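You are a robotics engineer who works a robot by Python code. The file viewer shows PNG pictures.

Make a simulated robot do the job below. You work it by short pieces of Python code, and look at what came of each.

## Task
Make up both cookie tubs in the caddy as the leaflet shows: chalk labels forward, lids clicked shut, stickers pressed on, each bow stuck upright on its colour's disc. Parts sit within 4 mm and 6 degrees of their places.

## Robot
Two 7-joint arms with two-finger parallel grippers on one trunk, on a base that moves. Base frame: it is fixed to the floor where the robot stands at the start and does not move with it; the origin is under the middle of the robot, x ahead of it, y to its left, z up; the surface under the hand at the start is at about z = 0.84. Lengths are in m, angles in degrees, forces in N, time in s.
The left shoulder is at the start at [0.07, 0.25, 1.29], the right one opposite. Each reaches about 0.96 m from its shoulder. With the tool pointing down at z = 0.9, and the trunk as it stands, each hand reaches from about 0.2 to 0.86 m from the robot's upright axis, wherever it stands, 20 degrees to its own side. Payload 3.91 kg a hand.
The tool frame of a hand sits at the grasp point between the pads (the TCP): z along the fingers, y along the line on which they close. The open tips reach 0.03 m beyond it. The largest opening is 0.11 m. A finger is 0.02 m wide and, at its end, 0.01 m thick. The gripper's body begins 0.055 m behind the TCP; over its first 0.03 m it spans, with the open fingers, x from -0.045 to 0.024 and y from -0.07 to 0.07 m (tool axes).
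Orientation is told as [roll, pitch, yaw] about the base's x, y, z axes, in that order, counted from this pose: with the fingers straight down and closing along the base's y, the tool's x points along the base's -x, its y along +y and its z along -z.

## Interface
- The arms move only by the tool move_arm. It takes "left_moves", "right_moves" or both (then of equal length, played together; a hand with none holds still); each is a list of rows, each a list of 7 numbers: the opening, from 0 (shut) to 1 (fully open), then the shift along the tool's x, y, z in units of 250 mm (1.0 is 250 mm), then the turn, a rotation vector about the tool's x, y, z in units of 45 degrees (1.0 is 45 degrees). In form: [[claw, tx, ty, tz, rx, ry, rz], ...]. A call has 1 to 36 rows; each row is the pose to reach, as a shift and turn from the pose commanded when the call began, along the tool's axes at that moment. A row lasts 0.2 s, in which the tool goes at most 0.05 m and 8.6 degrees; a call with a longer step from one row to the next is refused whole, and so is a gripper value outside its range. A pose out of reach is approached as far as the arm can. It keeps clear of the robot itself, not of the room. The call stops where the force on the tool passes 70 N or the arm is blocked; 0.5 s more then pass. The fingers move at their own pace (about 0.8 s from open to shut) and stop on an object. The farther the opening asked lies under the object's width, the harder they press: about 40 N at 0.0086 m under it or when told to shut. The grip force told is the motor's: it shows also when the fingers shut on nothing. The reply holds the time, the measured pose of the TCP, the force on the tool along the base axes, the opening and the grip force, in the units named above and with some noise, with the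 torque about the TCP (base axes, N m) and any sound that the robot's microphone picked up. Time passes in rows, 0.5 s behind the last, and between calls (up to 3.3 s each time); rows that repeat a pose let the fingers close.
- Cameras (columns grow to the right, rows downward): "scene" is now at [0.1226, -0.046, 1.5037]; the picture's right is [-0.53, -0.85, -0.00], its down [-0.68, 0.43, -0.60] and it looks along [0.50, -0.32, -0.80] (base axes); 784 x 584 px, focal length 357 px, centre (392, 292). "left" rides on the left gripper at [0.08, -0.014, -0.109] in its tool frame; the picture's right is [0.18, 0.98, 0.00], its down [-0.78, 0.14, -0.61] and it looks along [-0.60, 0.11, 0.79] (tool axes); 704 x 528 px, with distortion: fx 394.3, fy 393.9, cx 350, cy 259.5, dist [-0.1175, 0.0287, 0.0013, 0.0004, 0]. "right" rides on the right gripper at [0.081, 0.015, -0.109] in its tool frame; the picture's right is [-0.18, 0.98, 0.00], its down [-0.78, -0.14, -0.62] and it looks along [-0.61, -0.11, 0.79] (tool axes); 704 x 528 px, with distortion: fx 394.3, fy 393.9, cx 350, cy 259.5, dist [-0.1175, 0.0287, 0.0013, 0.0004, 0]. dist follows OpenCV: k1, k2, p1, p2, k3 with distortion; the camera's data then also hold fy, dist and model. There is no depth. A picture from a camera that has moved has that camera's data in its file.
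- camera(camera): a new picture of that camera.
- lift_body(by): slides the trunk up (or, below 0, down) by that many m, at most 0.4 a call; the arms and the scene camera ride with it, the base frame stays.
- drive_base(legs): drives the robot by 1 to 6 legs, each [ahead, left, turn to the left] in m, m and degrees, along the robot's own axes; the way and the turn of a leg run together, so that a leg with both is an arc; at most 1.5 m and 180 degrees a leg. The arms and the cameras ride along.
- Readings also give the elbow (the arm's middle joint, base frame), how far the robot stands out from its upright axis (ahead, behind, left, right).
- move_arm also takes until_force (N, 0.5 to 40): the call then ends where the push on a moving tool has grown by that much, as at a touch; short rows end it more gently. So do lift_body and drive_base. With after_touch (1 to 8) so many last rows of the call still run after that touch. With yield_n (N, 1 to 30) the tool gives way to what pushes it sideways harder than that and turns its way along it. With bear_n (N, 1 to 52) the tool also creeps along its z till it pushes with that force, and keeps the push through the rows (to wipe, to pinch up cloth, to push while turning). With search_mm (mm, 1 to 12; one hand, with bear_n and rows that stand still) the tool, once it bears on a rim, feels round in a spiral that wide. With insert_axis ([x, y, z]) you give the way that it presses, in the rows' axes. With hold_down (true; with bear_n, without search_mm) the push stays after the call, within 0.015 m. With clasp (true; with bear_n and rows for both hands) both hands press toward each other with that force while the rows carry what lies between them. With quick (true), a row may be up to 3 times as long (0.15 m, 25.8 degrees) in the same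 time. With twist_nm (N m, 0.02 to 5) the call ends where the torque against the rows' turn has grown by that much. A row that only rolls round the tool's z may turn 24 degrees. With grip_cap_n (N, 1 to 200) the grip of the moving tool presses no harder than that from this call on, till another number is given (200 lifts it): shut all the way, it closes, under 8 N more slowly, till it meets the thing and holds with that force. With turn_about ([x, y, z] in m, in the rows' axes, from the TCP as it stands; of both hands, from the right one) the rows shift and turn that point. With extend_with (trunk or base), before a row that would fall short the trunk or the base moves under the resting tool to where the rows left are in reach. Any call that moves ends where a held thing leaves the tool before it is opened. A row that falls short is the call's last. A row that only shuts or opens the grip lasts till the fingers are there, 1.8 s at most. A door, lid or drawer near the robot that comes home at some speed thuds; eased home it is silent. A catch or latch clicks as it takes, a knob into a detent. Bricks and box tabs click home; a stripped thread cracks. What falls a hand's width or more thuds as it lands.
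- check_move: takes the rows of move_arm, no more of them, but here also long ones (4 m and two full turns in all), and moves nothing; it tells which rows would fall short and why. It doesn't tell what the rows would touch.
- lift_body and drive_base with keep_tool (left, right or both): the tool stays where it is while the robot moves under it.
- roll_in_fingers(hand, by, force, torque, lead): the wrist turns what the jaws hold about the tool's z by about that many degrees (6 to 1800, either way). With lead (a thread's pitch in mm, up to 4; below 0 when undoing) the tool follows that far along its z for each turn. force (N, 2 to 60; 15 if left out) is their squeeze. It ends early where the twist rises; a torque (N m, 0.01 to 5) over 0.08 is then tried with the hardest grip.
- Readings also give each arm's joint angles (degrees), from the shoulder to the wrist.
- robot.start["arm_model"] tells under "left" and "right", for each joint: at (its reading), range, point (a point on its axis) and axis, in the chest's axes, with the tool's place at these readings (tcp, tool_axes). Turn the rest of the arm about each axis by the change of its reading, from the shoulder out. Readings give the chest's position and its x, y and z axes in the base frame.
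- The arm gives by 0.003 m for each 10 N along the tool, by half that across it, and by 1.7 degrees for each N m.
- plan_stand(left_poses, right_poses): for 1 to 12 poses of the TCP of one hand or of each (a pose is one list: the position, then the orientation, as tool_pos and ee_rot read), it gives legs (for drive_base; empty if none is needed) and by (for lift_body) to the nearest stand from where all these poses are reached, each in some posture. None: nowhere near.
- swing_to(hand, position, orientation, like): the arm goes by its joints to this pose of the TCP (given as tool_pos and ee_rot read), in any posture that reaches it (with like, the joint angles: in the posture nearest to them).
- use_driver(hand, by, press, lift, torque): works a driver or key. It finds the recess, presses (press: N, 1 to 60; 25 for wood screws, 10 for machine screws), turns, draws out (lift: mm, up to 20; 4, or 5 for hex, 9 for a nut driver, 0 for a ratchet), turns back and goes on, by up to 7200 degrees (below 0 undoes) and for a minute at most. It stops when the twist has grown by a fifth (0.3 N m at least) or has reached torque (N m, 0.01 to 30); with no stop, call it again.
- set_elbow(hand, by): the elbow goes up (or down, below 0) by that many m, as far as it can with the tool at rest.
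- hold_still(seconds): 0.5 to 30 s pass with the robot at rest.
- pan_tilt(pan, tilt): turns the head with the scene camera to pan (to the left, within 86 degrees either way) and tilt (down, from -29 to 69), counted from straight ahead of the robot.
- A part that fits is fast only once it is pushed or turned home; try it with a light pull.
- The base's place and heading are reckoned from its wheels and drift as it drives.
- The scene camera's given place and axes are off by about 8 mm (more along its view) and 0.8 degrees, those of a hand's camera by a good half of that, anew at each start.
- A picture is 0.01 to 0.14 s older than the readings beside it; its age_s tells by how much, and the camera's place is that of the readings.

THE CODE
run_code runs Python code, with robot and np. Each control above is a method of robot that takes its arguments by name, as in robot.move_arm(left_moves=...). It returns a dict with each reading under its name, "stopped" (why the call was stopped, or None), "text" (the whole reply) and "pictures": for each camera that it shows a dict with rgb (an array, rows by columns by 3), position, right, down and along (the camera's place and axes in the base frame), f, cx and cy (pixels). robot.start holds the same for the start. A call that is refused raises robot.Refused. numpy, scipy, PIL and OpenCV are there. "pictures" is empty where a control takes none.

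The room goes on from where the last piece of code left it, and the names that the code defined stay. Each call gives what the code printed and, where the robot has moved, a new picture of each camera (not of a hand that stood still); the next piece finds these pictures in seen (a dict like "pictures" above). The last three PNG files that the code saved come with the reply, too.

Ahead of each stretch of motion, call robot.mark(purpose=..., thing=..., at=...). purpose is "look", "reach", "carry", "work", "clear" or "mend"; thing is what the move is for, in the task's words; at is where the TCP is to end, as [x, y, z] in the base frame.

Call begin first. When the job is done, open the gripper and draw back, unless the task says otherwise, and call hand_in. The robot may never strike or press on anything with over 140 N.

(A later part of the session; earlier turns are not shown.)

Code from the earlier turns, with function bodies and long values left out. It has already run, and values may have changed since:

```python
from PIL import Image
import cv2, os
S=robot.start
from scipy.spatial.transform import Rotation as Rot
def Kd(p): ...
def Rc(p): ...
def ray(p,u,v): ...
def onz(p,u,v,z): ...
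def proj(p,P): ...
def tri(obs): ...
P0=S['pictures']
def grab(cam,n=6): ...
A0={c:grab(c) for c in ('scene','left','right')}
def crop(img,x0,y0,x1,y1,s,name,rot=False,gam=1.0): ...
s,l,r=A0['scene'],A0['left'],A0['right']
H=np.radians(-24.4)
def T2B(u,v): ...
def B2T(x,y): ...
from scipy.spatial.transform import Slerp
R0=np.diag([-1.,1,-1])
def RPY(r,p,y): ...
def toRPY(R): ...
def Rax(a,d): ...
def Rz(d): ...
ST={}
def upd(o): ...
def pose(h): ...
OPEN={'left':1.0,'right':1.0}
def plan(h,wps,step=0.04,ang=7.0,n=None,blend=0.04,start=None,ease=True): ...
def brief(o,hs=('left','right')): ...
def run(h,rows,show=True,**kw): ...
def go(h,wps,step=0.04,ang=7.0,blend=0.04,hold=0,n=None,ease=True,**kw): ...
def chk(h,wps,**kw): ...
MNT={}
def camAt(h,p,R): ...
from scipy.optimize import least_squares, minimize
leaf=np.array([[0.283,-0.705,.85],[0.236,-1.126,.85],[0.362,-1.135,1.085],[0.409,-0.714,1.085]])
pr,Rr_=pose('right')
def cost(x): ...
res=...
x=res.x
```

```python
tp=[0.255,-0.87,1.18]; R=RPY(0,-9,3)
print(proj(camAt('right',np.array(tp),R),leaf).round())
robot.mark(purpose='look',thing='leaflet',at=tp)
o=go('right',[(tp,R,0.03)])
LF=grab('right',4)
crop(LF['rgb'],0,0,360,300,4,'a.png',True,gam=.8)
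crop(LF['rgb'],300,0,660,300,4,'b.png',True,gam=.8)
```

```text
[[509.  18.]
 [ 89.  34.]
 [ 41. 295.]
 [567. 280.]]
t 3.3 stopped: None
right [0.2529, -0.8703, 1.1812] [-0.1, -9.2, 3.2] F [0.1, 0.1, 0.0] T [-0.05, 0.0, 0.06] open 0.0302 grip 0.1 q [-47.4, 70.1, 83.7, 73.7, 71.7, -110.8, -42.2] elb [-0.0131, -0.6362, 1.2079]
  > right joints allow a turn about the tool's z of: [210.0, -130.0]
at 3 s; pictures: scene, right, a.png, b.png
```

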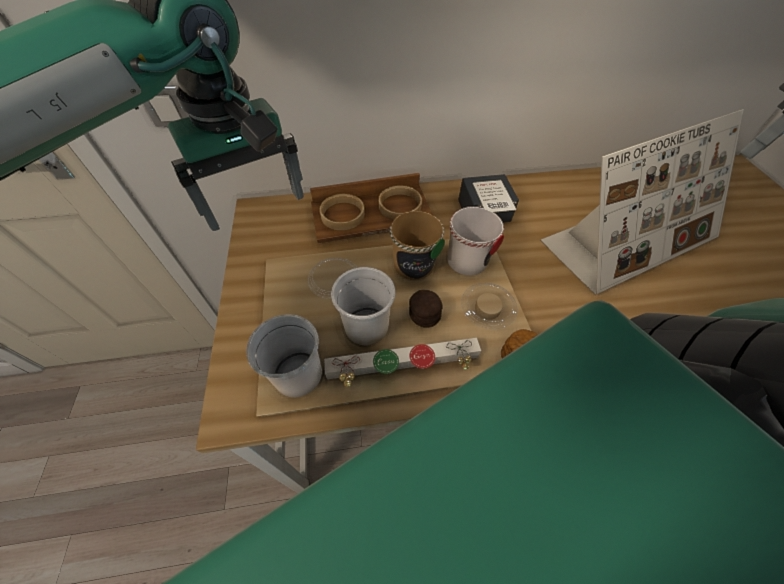

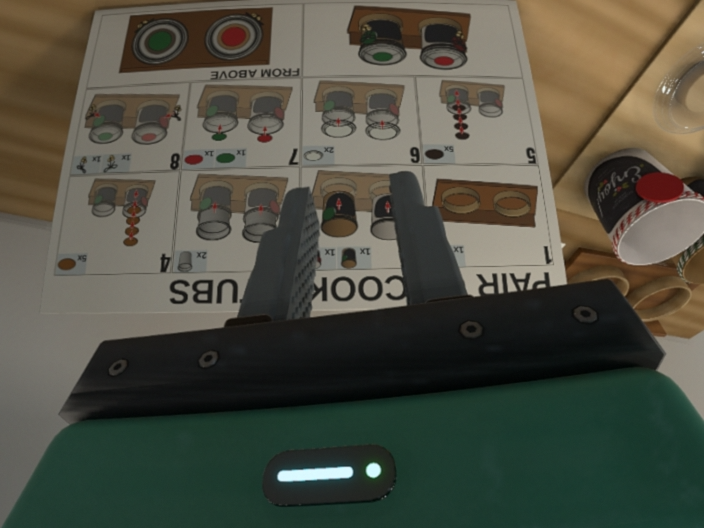

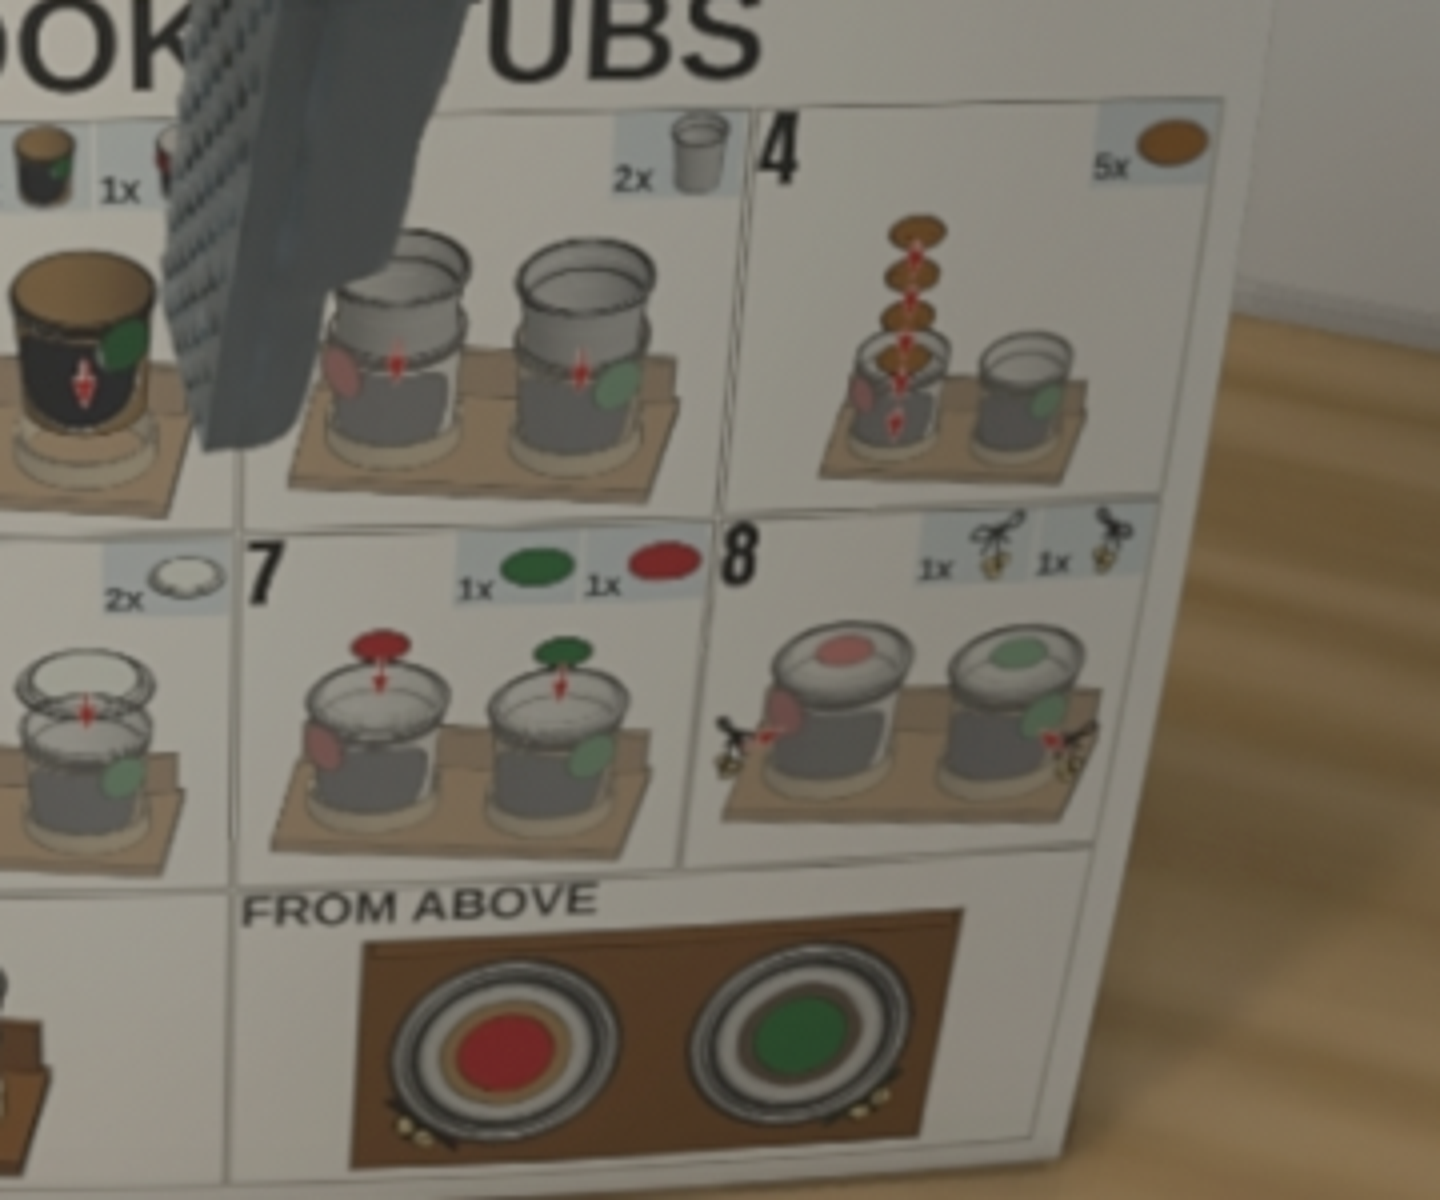

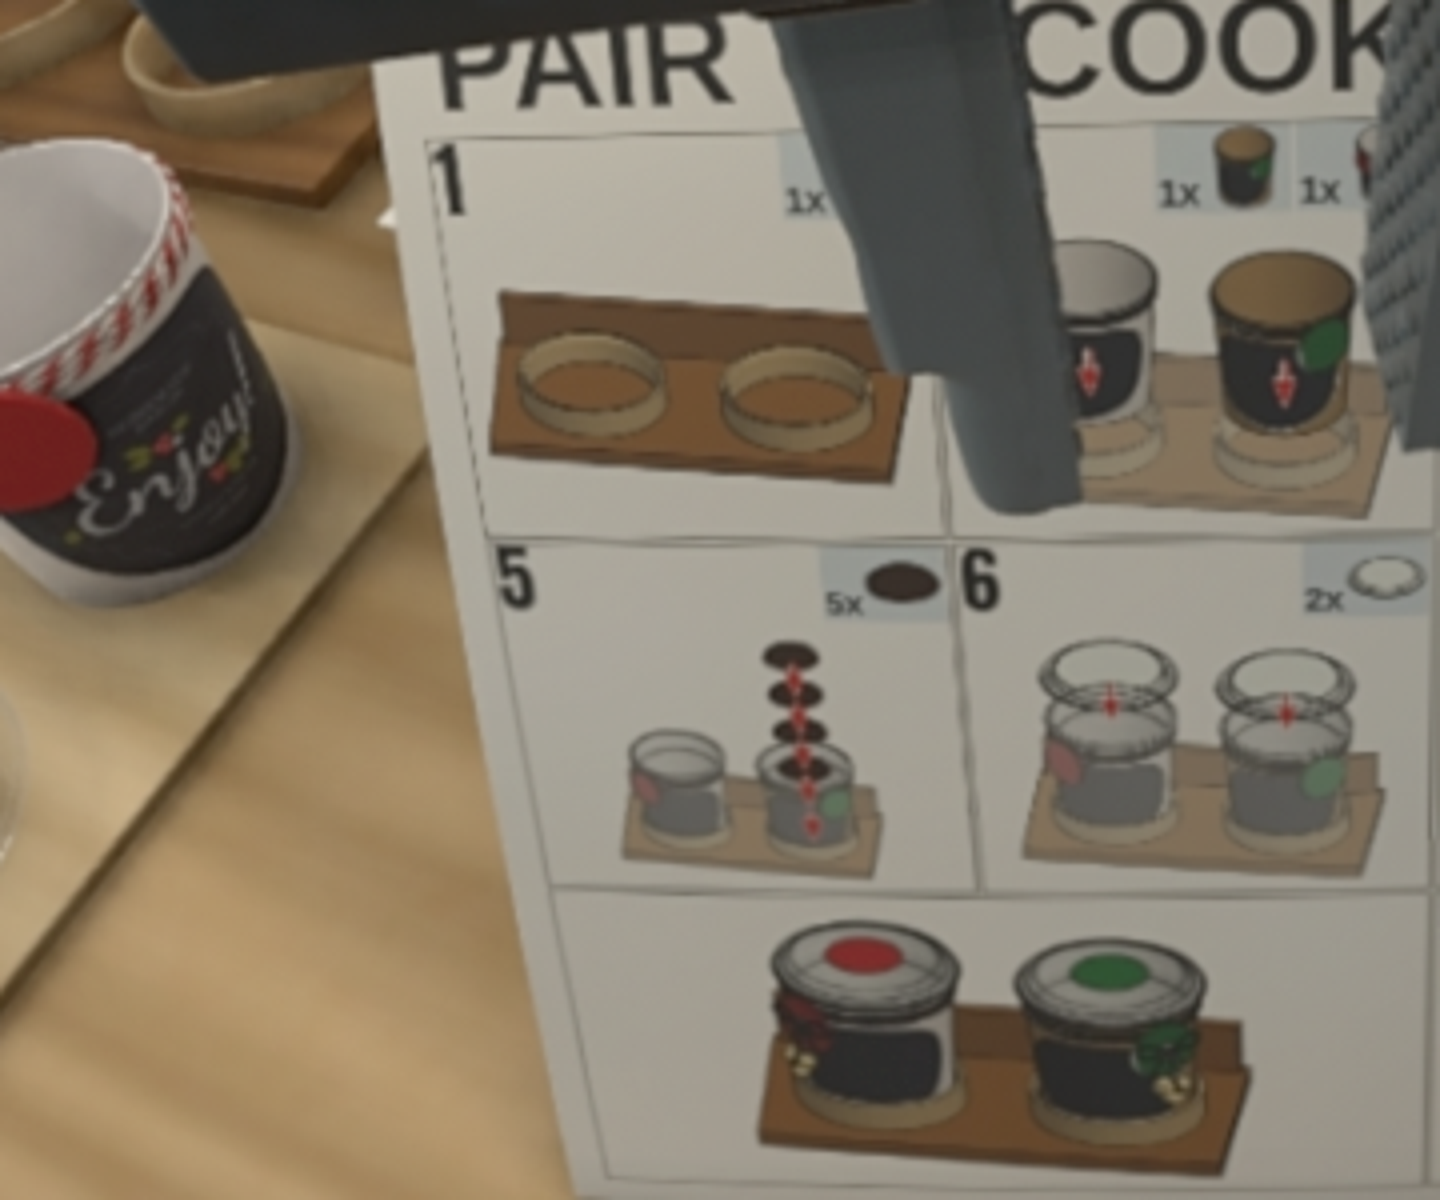

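```python
LF=grab('right',10)
def undist_pts(p,pts):
    K,d=Kd(p); return cv2.undistortPointsIter(np.array(pts,float).reshape(-1,1,2),K,d,None,None,(3,50,1e-9))[:,0]
def warp(p,fn,W,Hh,interp=cv2.INTER_CUBIC):
    uu,vv=np.meshgrid(np.arange(W),np.arange(Hh)); X=fn(uu.ravel().astype(float),vv.ravel().astype(float))
    m=proj(p,X).astype(np.float32)
    return cv2.remap(p['rgb'],m[:,0].reshape(Hh,W),m[:,1].reshape(Hh,W),interp)
# frame corners (rotated crops -> picture)
TL=(660-428/4-.5,300-142/4-.5);BL=(660-609/4-.5,300-1178/4-.5);TR=(360-1223/4-.5,300-99/4-.5);BR=(360-1030/4-.5,300-1138/4-.5)
rs=[ray(LF,*q) for q in (TL,TR,BR,BL)]
def f(x):
    Q=[x[i]*rs[i] for i in range(4)]
    return np.r_[Q[0]+Q[2]-Q[1]-Q[3],(Q[1]-Q[0])@(Q[3]-Q[0]),np.linalg.norm(Q[1]-Q[0])-0.40]
sol=least_squares(f,[.3,.4,.5,.4]); Q=[LF['position']+sol.x[i]*rs[i] for i in range(4)]; print(np.array(Q),sol.fun)
ex=(Q[1]-Q[0]);ey=(Q[3]-Q[0]);print(np.linalg.norm(ex),np.linalg.norm(ey))
W=3200;Hh=int(W*np.linalg.norm(ey)/np.linalg.norm(ex))
im=warp(LF,lambda u,v:Q[0]+np.outer(u/W,ex)+np.outer(v/Hh,ey),W,Hh)
im=np.clip(im*1.45,0,255).astype(np.uint8)
LEAF=im
Image.fromarray(im[int(Hh*.62):,1600:]).save('a.png');Image.fromarray(im[int(Hh*.62):,:1600]).save('b.png');Image.fromarray(im[int(Hh*.3):int(Hh*.65),800:]).resize((1600,int(Hh*.35*2/3))).save('c.png')
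```

```text
[[ 0.3991 -0.7236  1.0737]
 [ 0.3522 -1.1209  1.0739]
 [ 0.2218 -1.1055  0.8483]
 [ 0.2687 -0.7082  0.8481]] [ 0.  0. -0. -0. -0.]
0.39999998974913203 0.2610597720061361
at 3 s; pictures: a.png, b.png, c.png
```

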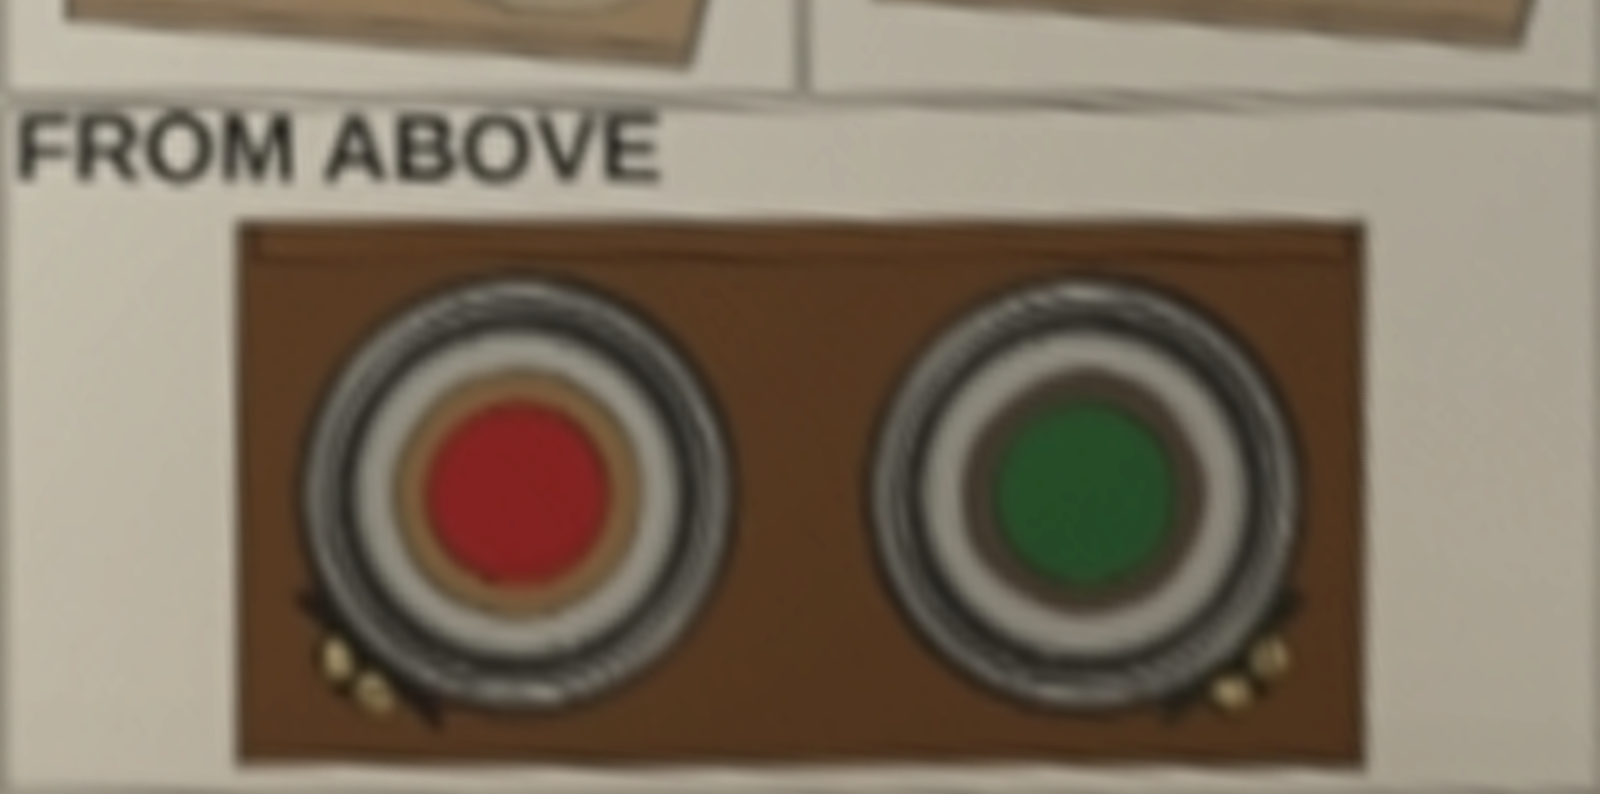

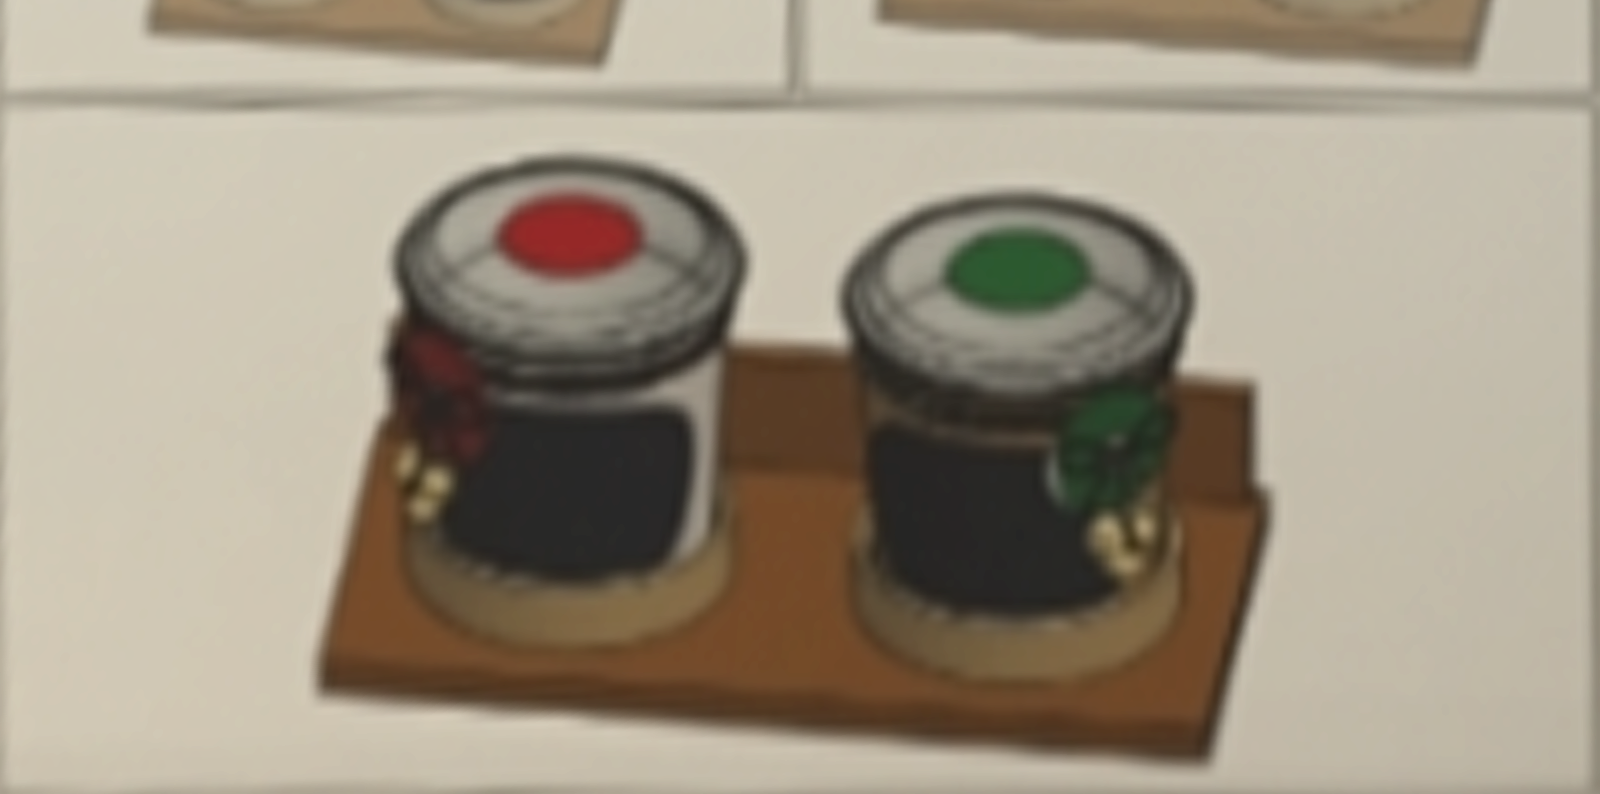

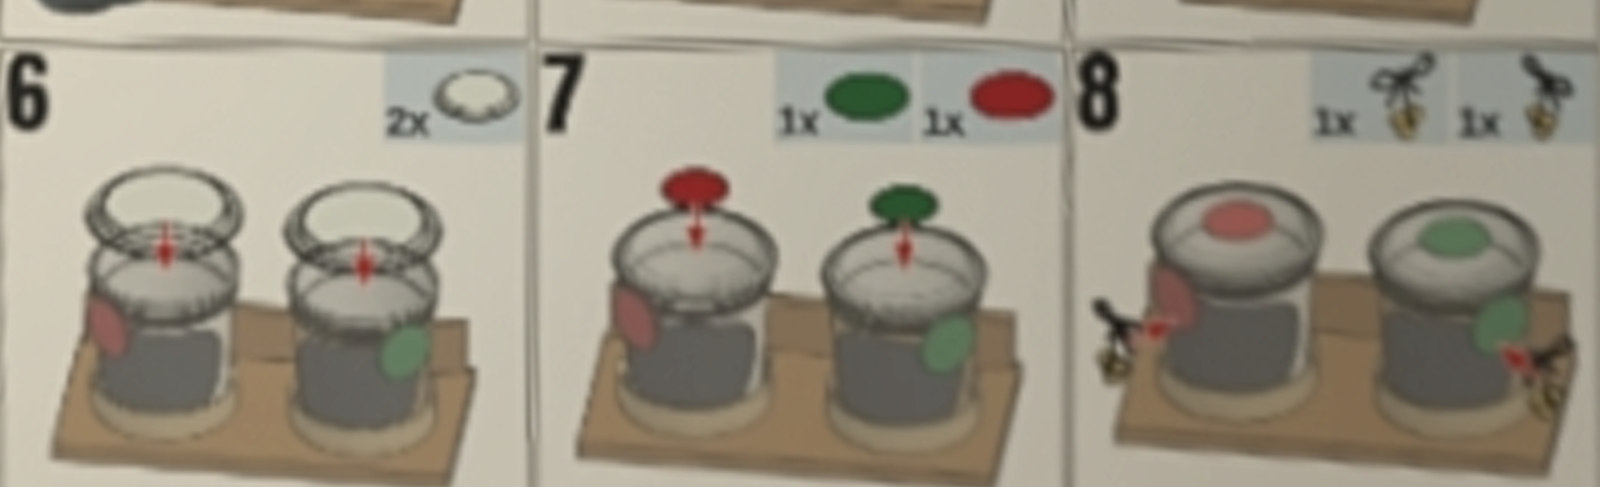

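```python
s=A0['scene']
for px in [(231,449),(248,446.5),(267.5,444)]:
    pts=[np.array(B2T(*onz(s,*px,z)[:2])) for z in (.84,.80,.77,.74,.70)]
    print(px,np.array(pts).round(3).tolist())
for px in [(300,440),(305,440),(315,439),(275,443),(285,442)]:
    print(px,[np.round(B2T(*onz(s,*px,z)[:2]),3).tolist() for z in (0,.1,.2,.3,.4)])
print('corner',B2T(*onz(s,197.5,450,.84)[:2]))
st=set()
import time;t=time.time()
for hand,u,v in [('left',.86,.3),('left',.9,.3),('left',.92,.1),('left',.95,.0),('left',.9,-.15),('right',.9,.15),('right',.95,.05),('right',.95,-.1),('right',.93,-.3),('right',.98,-.2),('left',.98,.2)]:
    o=robot.plan_stand(**{hand+'_poses':[T2B(u,v)+[0.97,0,0,-24.4]]})
    legs=o.get('legs')
    print(hand,u,v,o['text'].replace('\n',' '), np.round(B2T(*legs[0][:2]),3) if legs else None)
print(time.time()-t)
crop(LF['rgb'],560,20,704,330,4.5,'a.png',True,gam=.8)
```

```text
(231, 449) [[0.318, 0.267], [0.33, 0.282], [0.338, 0.294], [0.347, 0.306], [0.358, 0.321]]
(248, 446.5) [[0.319, 0.238], [0.33, 0.252], [0.338, 0.262], [0.347, 0.272], [0.358, 0.286]]
(267.5, 444) [[0.318, 0.204], [0.33, 0.216], [0.338, 0.225], [0.346, 0.234], [0.358, 0.246]]
(300, 440) [[0.553, 0.324], [0.525, 0.303], [0.497, 0.282], [0.469, 0.261], [0.441, 0.24]]
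(305, 440) [[0.551, 0.304], [0.523, 0.284], [0.495, 0.265], [0.467, 0.245], [0.439, 0.225]]
(315, 439) [[0.549, 0.264], [0.521, 0.247], [0.494, 0.23], [0.466, 0.213], [0.438, 0.196]]
(275, 443) [[0.555, 0.422], [0.527, 0.395], [0.499, 0.367], [0.471, 0.34], [0.442, 0.312]]
(285, 442) [[0.554, 0.383], [0.526, 0.358], [0.498, 0.333], [0.469, 0.308], [0.441, 0.283]]
corner [np.float64(0.3246038268178346), np.float64(0.32447477560852456)]
left 0.86 0.3 legs: [[0.15, -0.075, 0.0], [0.0, 0.0, -30.0]] by: 0.0 [ 0.168 -0.006]
left 0.9 0.3 legs: [[0.15, -0.15, 0.0], [0.0, 0.0, -30.0]] by: -0.1 [ 0.199 -0.075]
left 0.92 0.1 legs: [[0.15, -0.225, 0.0], [0.0, 0.0, -30.0]] by: 0.0 [ 0.23  -0.143]
left 0.95 0.0 legs: [[0.15, -0.075, 0.0], [0.0, 0.0, -60.0]] by: 0.0 [ 0.168 -0.006]
left 0.9 -0.15 legs: [[0.075, -0.375, 0.0], [0.0, 0.0, -30.0]] by: 0.0 [ 0.223 -0.311]
right 0.9 0.15 legs: [[0.15, -0.075, 0.0], [0.0, 0.0, 15.0]] by: 0.0 [ 0.168 -0.006]
right 0.95 0.05 legs: [[0.15, -0.075, 0.0], [0.0, 0.0, 15.0]] by: 0.0 [ 0.168 -0.006]
right 0.95 -0.1 legs: [[0.15, -0.15, 0.0]] by: 0.0 [ 0.199 -0.075]
right 0.93 -0.3 legs: [[0.15, -0.075, 0.0]] by: 0.0 [ 0.168 -0.006]
right 0.98 -0.2 legs: [[0.15, -0.225, 0.0]] by: 0.0 [ 0.23  -0.143]
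left 0.98 0.2 legs: [[0.15, -0.15, 0.0], [0.0, 0.0, -60.0]] by: 0.0 [ 0.199 -0.075]
8.782447099685669
at 3 s; pictures: scene, a.png
```

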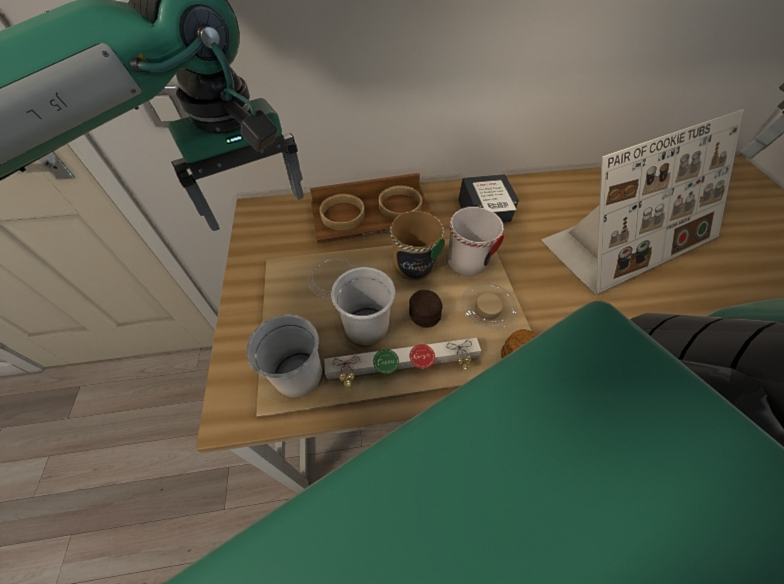

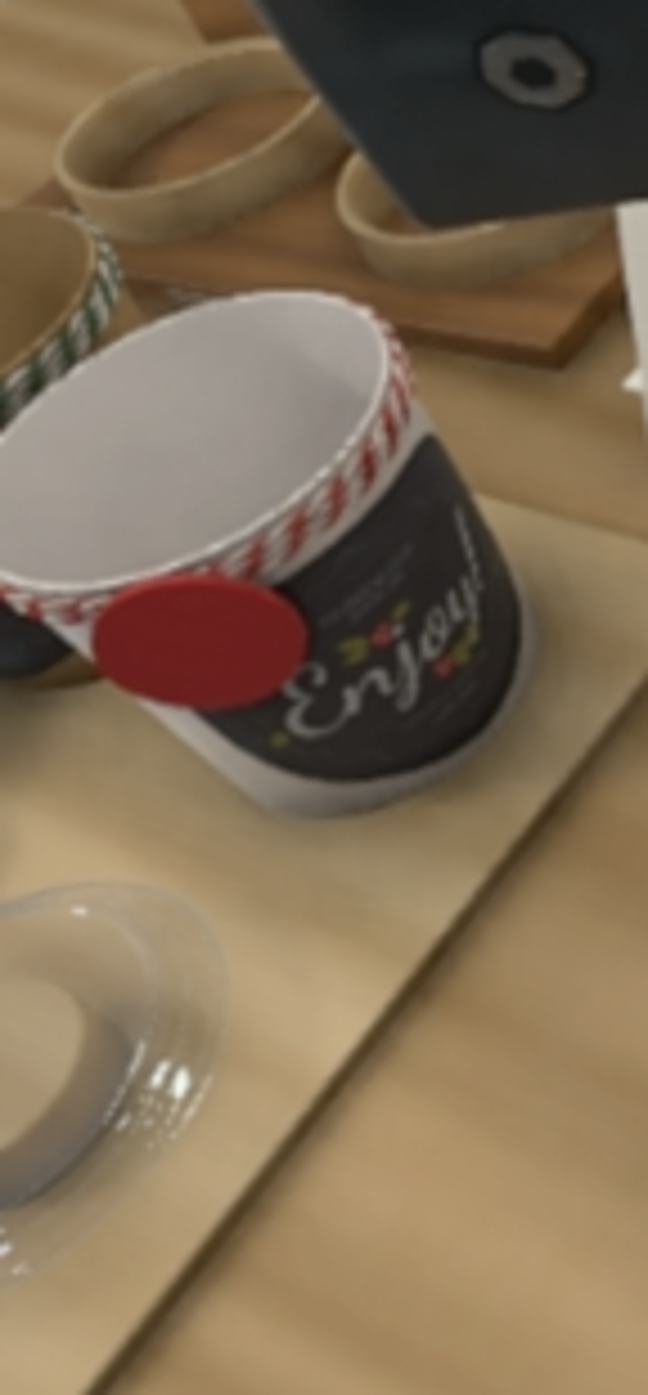

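```python
def snap(cam,n=4):
    p=grab(cam,n)
    if cam!='scene':
        p['tp'],p['tR']=pose(cam); p['open']=ST[cam+'_opening']
    p['cam']=cam; p['stand']=STAND; return p
STAND=0
for c in A0: A0[c]['cam']=c;A0[c]['stand']=0
LF['cam']='right';LF['stand']=0
tp=[0.31,-0.41,1.19]
robot.mark(purpose='reach',thing='brown sleeve',at=tp)
o=go('right',[(tp,RPY(0,6,0),0.03)])
A1={c:snap(c,6) for c in ('right','scene')}
print(robot.camera(camera='right').keys())
crop(A1['right']['rgb'],250,0,704,300,3.3,'a.png',True,gam=.8)
```

```text
t 6.6 stopped: None
right [0.3114, -0.4082, 1.1901] [-0.2, 6.0, -0.1] F [0.1, 0.5, -0.1] T [0.02, 0.0, -0.01] open 0.0302 grip 0.0 q [-49.7, 86.0, 70.0, 138.2, 107.9, -109.4, 47.9] elb [0.067, -0.6493, 1.2791]
  > right joints allow a turn about the tool's z of: [120.0, -220.0]
dict_keys(['stopped', 'text', 'taken', 'pictures'])
at 7 s; pictures: scene, right, a.png
```

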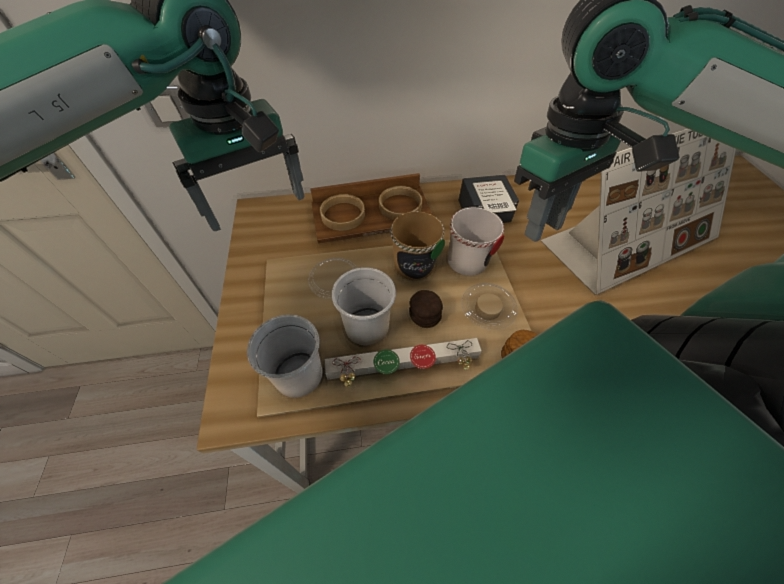

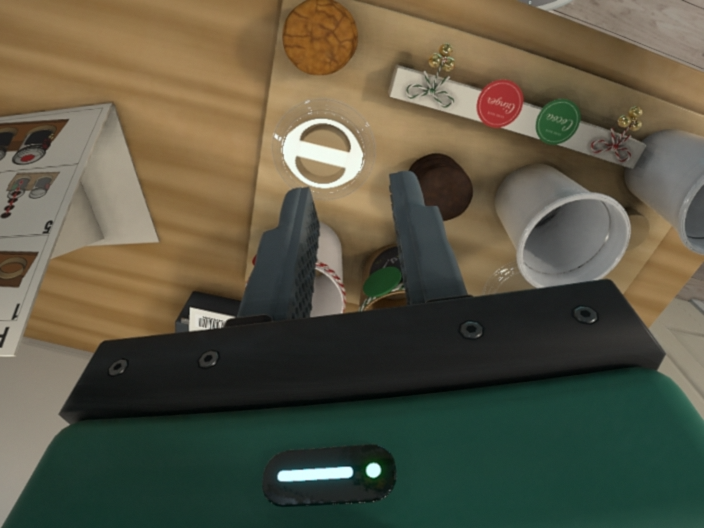

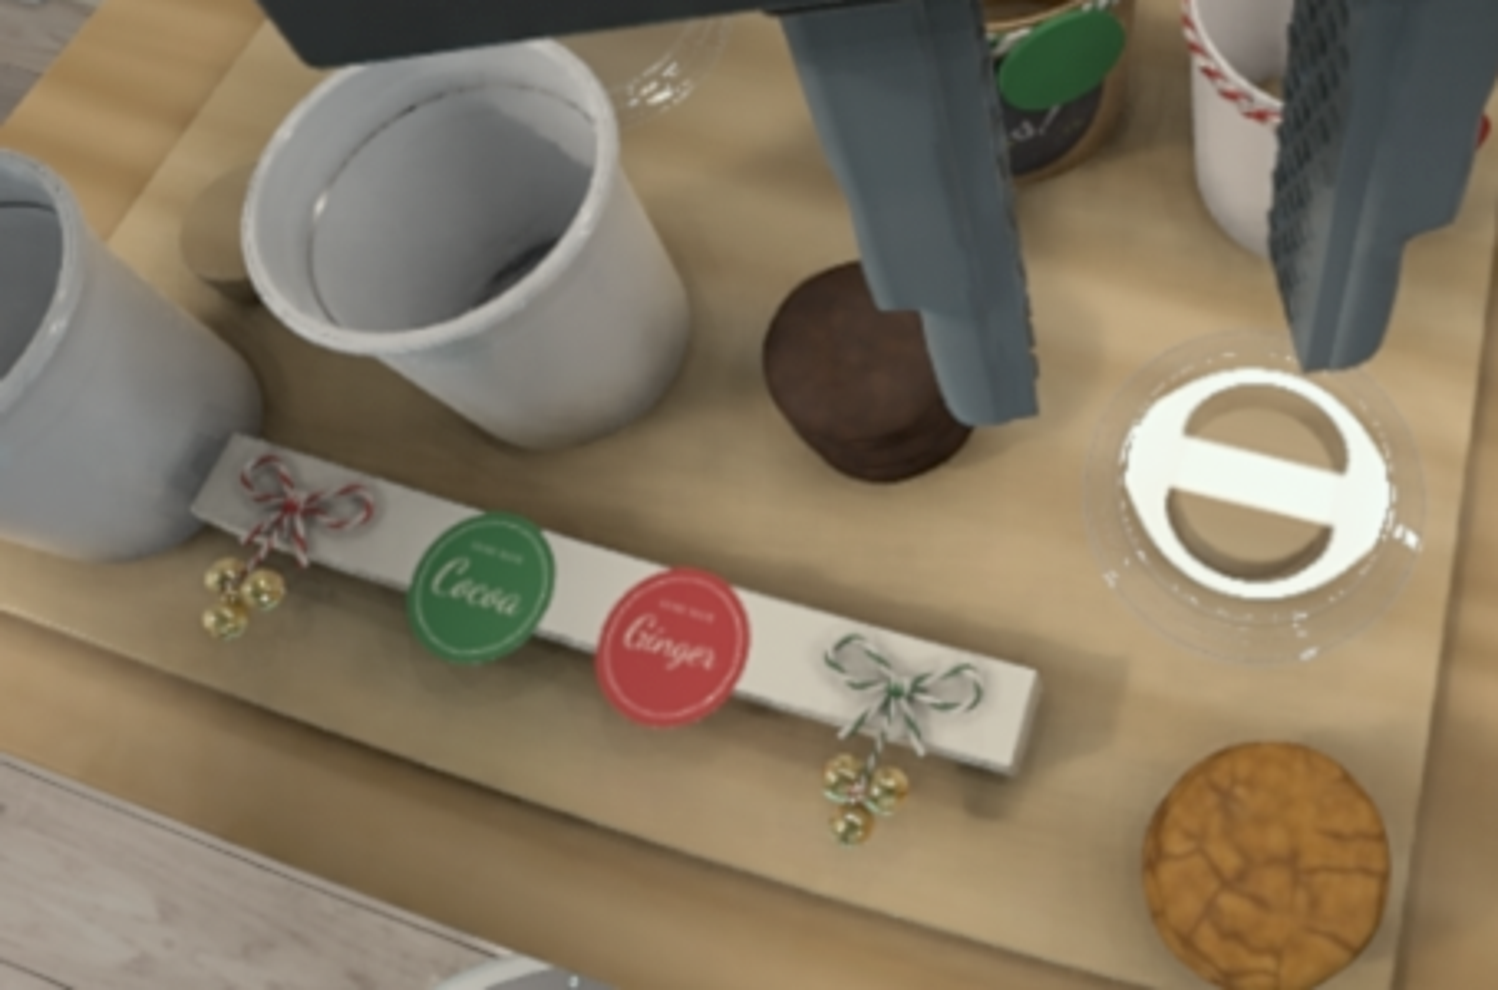

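```python
robot.mark(purpose='reach',thing='sleeves and caddy',at=[0.62,-0.417,1.19])
o=upd(robot.drive_base(legs=[[0.1596,-0.1261,-19.0]])); print(o['text'])
o=upd(robot.pan_tilt(pan=-3,tilt=54)); print(o['text'])
STAND=1
B0={c:snap(c,6) for c in ('scene','left','right')}
```

```text
clock: 11.0
left_tool_pos: [0.5865, -0.2163, 1.1923]
left_ee_rot: [0.0, 0.1, -7.2]
left_force: [0.4, -0.1, 0.3]
left_torque: [0.01, -0.02, -0.03]
left_opening: 0.1099
left_grasp_force: 0.0
left_joint angles: [94.6, 4.5, -81.7, 85.1, -86.1, 99.0, -98.8]
left_elbow: [0.5544, 0.1526, 1.3252]
right_tool_pos: [0.3123, -0.4954, 1.1888]
right_ee_rot: [-0.1, 5.9, -7.4]
right_force: [0.5, 0.5, 0.1]
right_torque: [-0.01, -0.05, 0.0]
right_opening: 0.0302
right_grasp_force: 0.0
right_joint angles: [-49.7, 86.0, 70.0, 138.1, 108.0, -109.4, 47.8]
right_elbow: [0.0401, -0.7039, 1.2794]
the left wrist leant on something, up to 5 N
trunk travel left (down, up): [-0.725, 0.215]
robot x, y, heading: [0.0537, -0.0486, -7.3]
stands out: [0.593, 0.29, 0.325, 0.727]
chest position: [0.0595, -0.053, 1.2902]
chest axes: [[0.9921, -0.1254, -0.0031], [0.1254, 0.9921, 0.002], [0.0028, -0.0023, 1.0]]
head pan, tilt: [-32.2, 53.2]
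stops so far: 1
stopped in leg 1: the robot was blocked (the scanner: something stands in an arm's way); the commanded pose is now the measured one
clock: 12.4
left_tool_pos: [0.5865, -0.2163, 1.1923]
left_ee_rot: [0.0, 0.1, -7.2]
left_force: [-0.1, -0.1, 0.5]
left_torque: [-0.03, 0.0, -0.04]
left_opening: 0.1099
left_grasp_force: 0.0
left_joint angles: [94.6, 4.5, -81.7, 85.1, -86.1, 99.0, -98.8]
left_elbow: [0.5544, 0.1526, 1.3252]
right_tool_pos: [0.3123, -0.4955, 1.1888]
right_ee_rot: [-0.1, 5.9, -7.4]
right_force: [-0.6, -0.3, 0.2]
right_torque: [-0.01, -0.02, -0.03]
right_opening: 0.0302
right_grasp_force: 0.1
right_joint angles: [-49.7, 86.0, 70.0, 138.1, 107.9, -109.4, 47.8]
right_elbow: [0.0401, -0.7039, 1.2794]
trunk travel left (down, up): [-0.725, 0.215]
robot x, y, heading: [0.0537, -0.0486, -7.3]
stands out: [0.593, 0.29, 0.325, 0.727]
chest position: [0.0595, -0.0531, 1.2902]
chest axes: [[0.9921, -0.1254, -0.0031], [0.1254, 0.9921, 0.002], [0.0028, -0.0023, 1.0]]
head pan, tilt: [-3.1, 54.1]
stops so far: 1
at 12 s; pictures: scene, right, left
```

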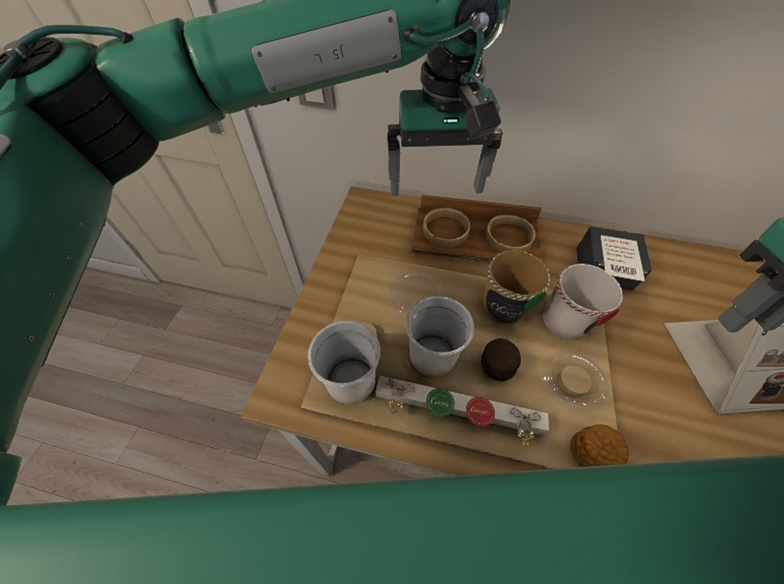

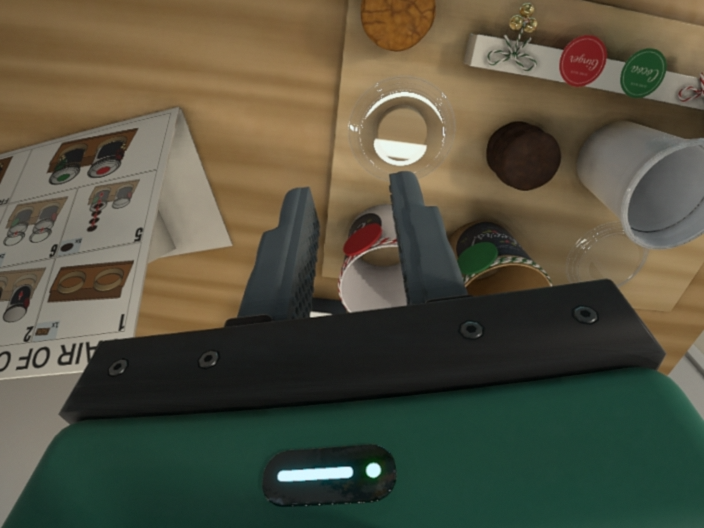

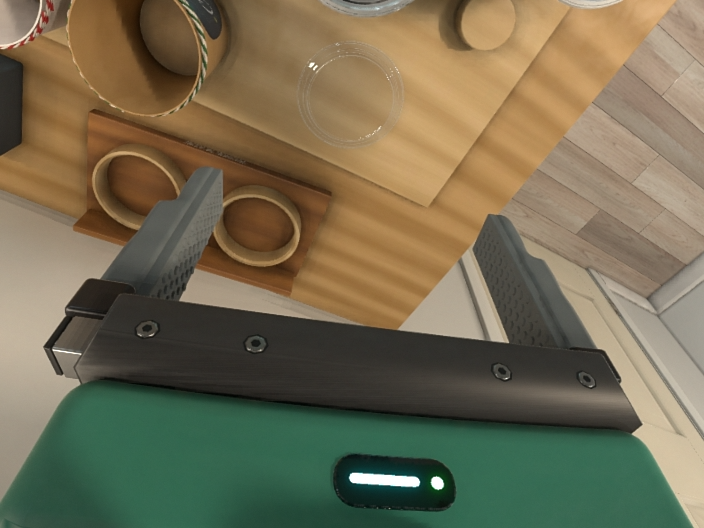

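```python
robot.mark(purpose='look',thing='what stands in the left arm\'s way',at=ST['left_tool_pos'])
o=upd(robot.pan_tilt(pan=-8,tilt=12))
U1=snap('scene',4)
print(U1['position'],U1['along'])
```

```text
[ 0.2093 -0.0869  1.5727] [ 0.9434 -0.2565 -0.2102]
at 14 s; pictures: scene
```

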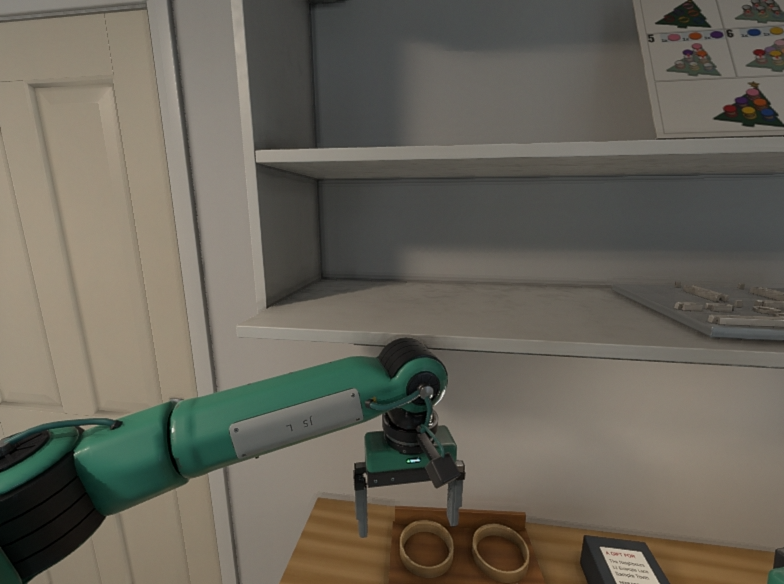

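```python
def onu(p,px,u):
    r=ray(p,*px);o=p['position'];n=np.array([np.cos(H),np.sin(H),0]);X=o+r*(u-o@n)/(r@n);return np.r_[B2T(*X[:2]),X[2]]
for px in [(322,279),(500,284),(650,288)]: print('back',onu(U1,px,1.0))
for u in (0.66,0.68,0.70,0.72):
    print(u,[onu(U1,px,u).round(3).tolist() for px in [(238,325),(238,337),(784,353),(784,366)]])
print('wrist',B2T(0.5865,-0.2163))
s=B0['scene']
print('table back',[np.round(B2T(*onz(s,*px,.84)[:2]),3) for px in [(351,187),(570,222),(740,245)]])
crop(U1['rgb'],220,260,560,480,4,'a.png',gam=.8)
```

```text
back [1.     0.2956 1.4295]
back [ 1.     -0.1004  1.4293]
back [ 1.     -0.3905  1.4296]
0.66 [[0.66, 0.293, 1.425], [0.66, 0.295, 1.407], [0.66, -0.359, 1.424], [0.66, -0.362, 1.409]]
0.68 [[0.68, 0.307, 1.418], [0.68, 0.308, 1.399], [0.68, -0.376, 1.417], [0.68, -0.379, 1.401]]
0.7 [[0.7, 0.32, 1.411], [0.7, 0.322, 1.392], [0.7, -0.393, 1.41], [0.7, -0.396, 1.394]]
0.72 [[0.72, 0.333, 1.404], [0.72, 0.335, 1.384], [0.72, -0.41, 1.403], [0.72, -0.413, 1.386]]
wrist [np.float64(0.6234704552338713), np.float64(0.04530487225971763)]
table back [array([0.999, 0.335]), array([ 1.001, -0.276]), array([ 1.018, -0.688])]
at 14 s; pictures: a.png
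```

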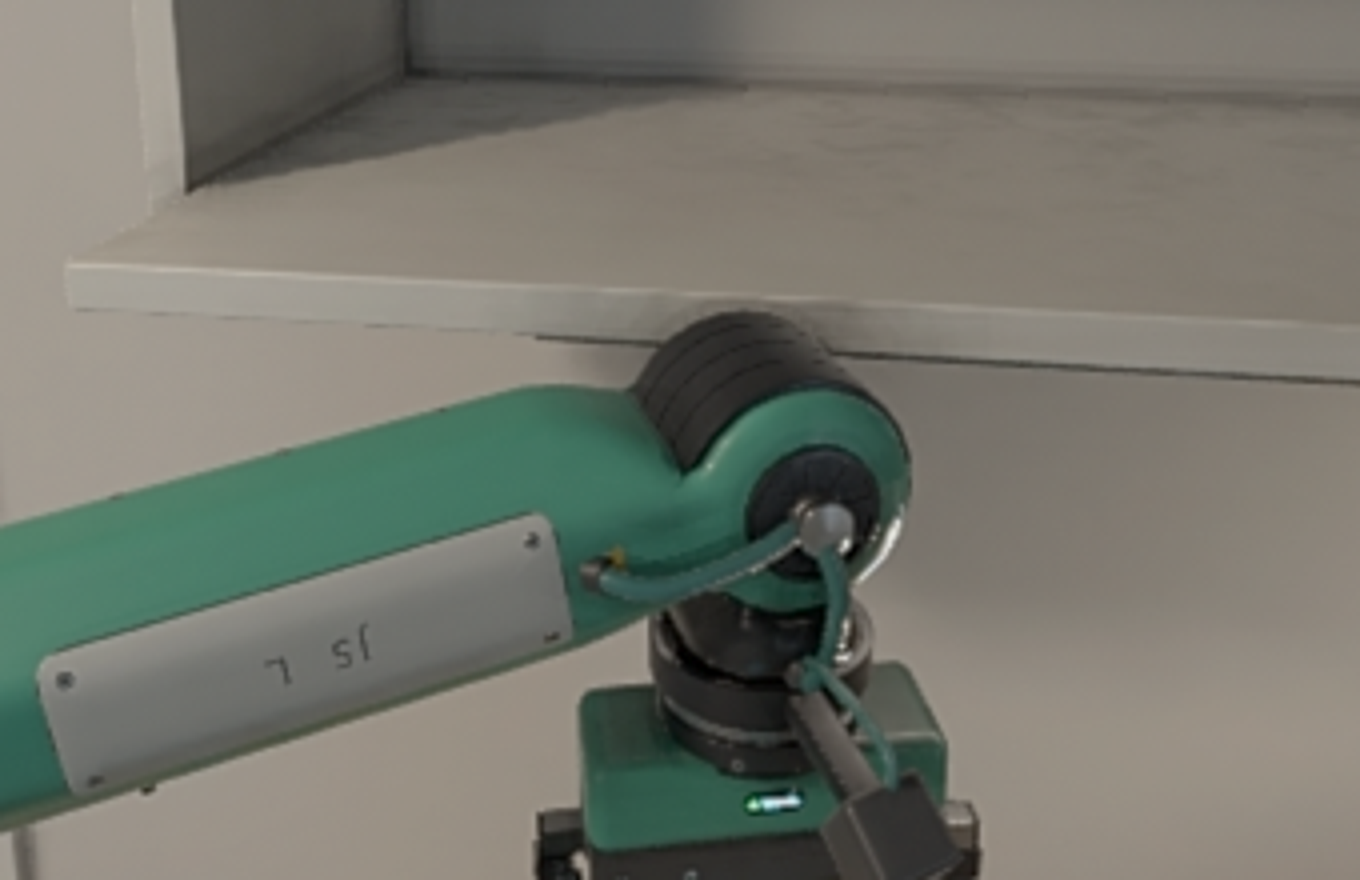

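```python
def rel2B(f,l,b=None):
    x,y,hd=b or ST['robot x, y, heading']; a=np.radians(hd); return [x+f*np.cos(a)-l*np.sin(a),y+f*np.sin(a)+l*np.cos(a)]
hd=ST['robot x, y, heading'][2]
tp=rel2B(0.425,-0.19)+[1.085]; R=RPY(0,0,hd+57)
print(tp)
o=chk('left',[(tp,R,0.035)])
if 'every row' in o['text']:
    robot.mark(purpose='reach',thing='white sleeve',at=tp)
    o=go('left',[(tp,R,0.035)])
    upd(robot.pan_tilt(pan=-3,tilt=54))
    B1={c:snap(c,5) for c in ('scene','left')}
```

```text
[np.float64(0.451112862466506), np.float64(-0.2910624027476796), 1.085]
10 rows: every row is in reach
t 16.7 stopped: None
left [0.4512, -0.2894, 1.0863] [-0.1, -0.3, 49.6] F [0.2, -0.1, 0.2] T [0.04, 0.0, 0.0] open 0.0352 grip 0.0 q [87.5, -7.0, -89.5, 93.2, -92.9, 91.1, -22.9] elb [0.5396, 0.069, 1.2693]
  > left joints allow a turn about the tool's z of: [140.0, -200.0]
  > stops so far: 1
at 18 s; pictures: scene, left
```

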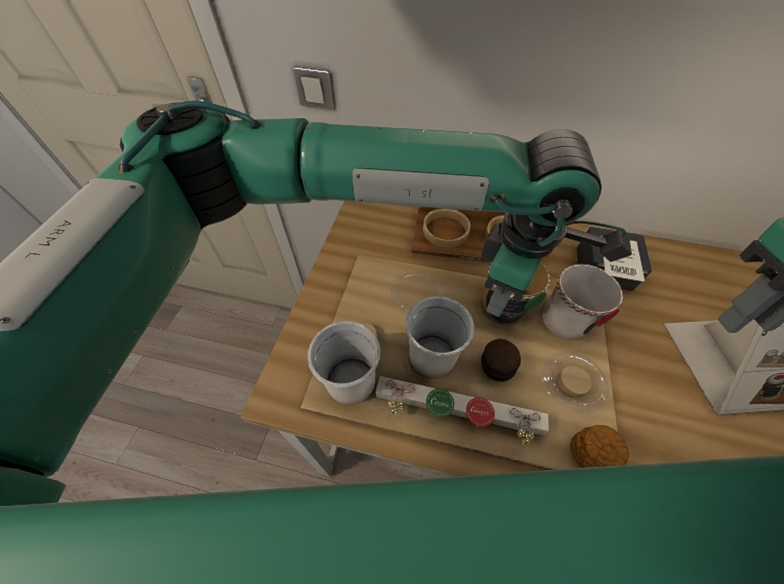

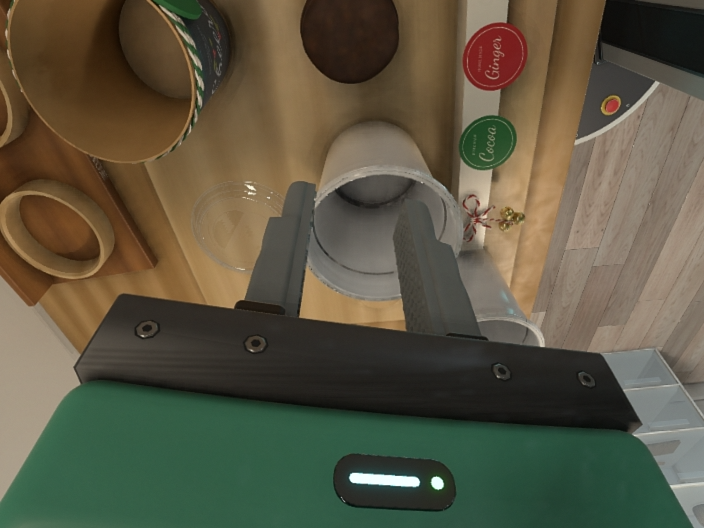

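```python
p=B1['left']; bx,by,hd=ST['robot x, y, heading']
def B2rel(X): 
    bx,by,hd=ST['robot x, y, heading']; a=np.radians(hd); d=np.array(X[:2])-[bx,by]; return np.array([d[0]*np.cos(a)+d[1]*np.sin(a),-d[0]*np.sin(a)+d[1]*np.cos(a)])
for px in [(600,60),(600,40),(704,98),(704,72),(604,0),(575,146),(620,120),(658,85)]:
    print(px,[B2rel(onz(p,*px,z)).round(3).tolist() for z in (0.2,0.3,0.4,0.6,.84)])
print('table edge',[np.round(B2T(*onz(p,*px,.84)[:2]),3) for px in [(603,10),(574,145),(533,315)]])
crop(p['rgb'],520,0,704,180,6,'a.png',gam=.6)
```

```text
(600, 60) [[-0.099, 0.121], [-0.049, 0.082], [0.0, 0.044], [0.099, -0.034], [0.217, -0.128]]
(600, 40) [[-0.102, 0.074], [-0.052, 0.04], [-0.002, 0.006], [0.097, -0.062], [0.216, -0.144]]
(704, 98) [[-0.366, 0.315], [-0.29, 0.257], [-0.213, 0.198], [-0.061, 0.081], [0.122, -0.059]]
(704, 72) [[-0.358, 0.243], [-0.283, 0.192], [-0.207, 0.141], [-0.056, 0.038], [0.125, -0.084]]
(604, 0) [[-0.116, -0.01], [-0.065, -0.035], [-0.014, -0.061], [0.088, -0.113], [0.211, -0.174]]
(575, 146) [[-0.019, 0.329], [0.023, 0.269], [0.064, 0.209], [0.147, 0.089], [0.246, -0.054]]
(620, 120) [[-0.143, 0.297], [-0.089, 0.24], [-0.035, 0.184], [0.072, 0.071], [0.202, -0.065]]
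(658, 85) [[-0.243, 0.236], [-0.179, 0.185], [-0.115, 0.135], [0.013, 0.034], [0.166, -0.087]]
table edge [array([ 0.321, -0.119]), array([ 0.321, -0.003]), array([0.319, 0.233])]
at 18 s; pictures: a.png
```

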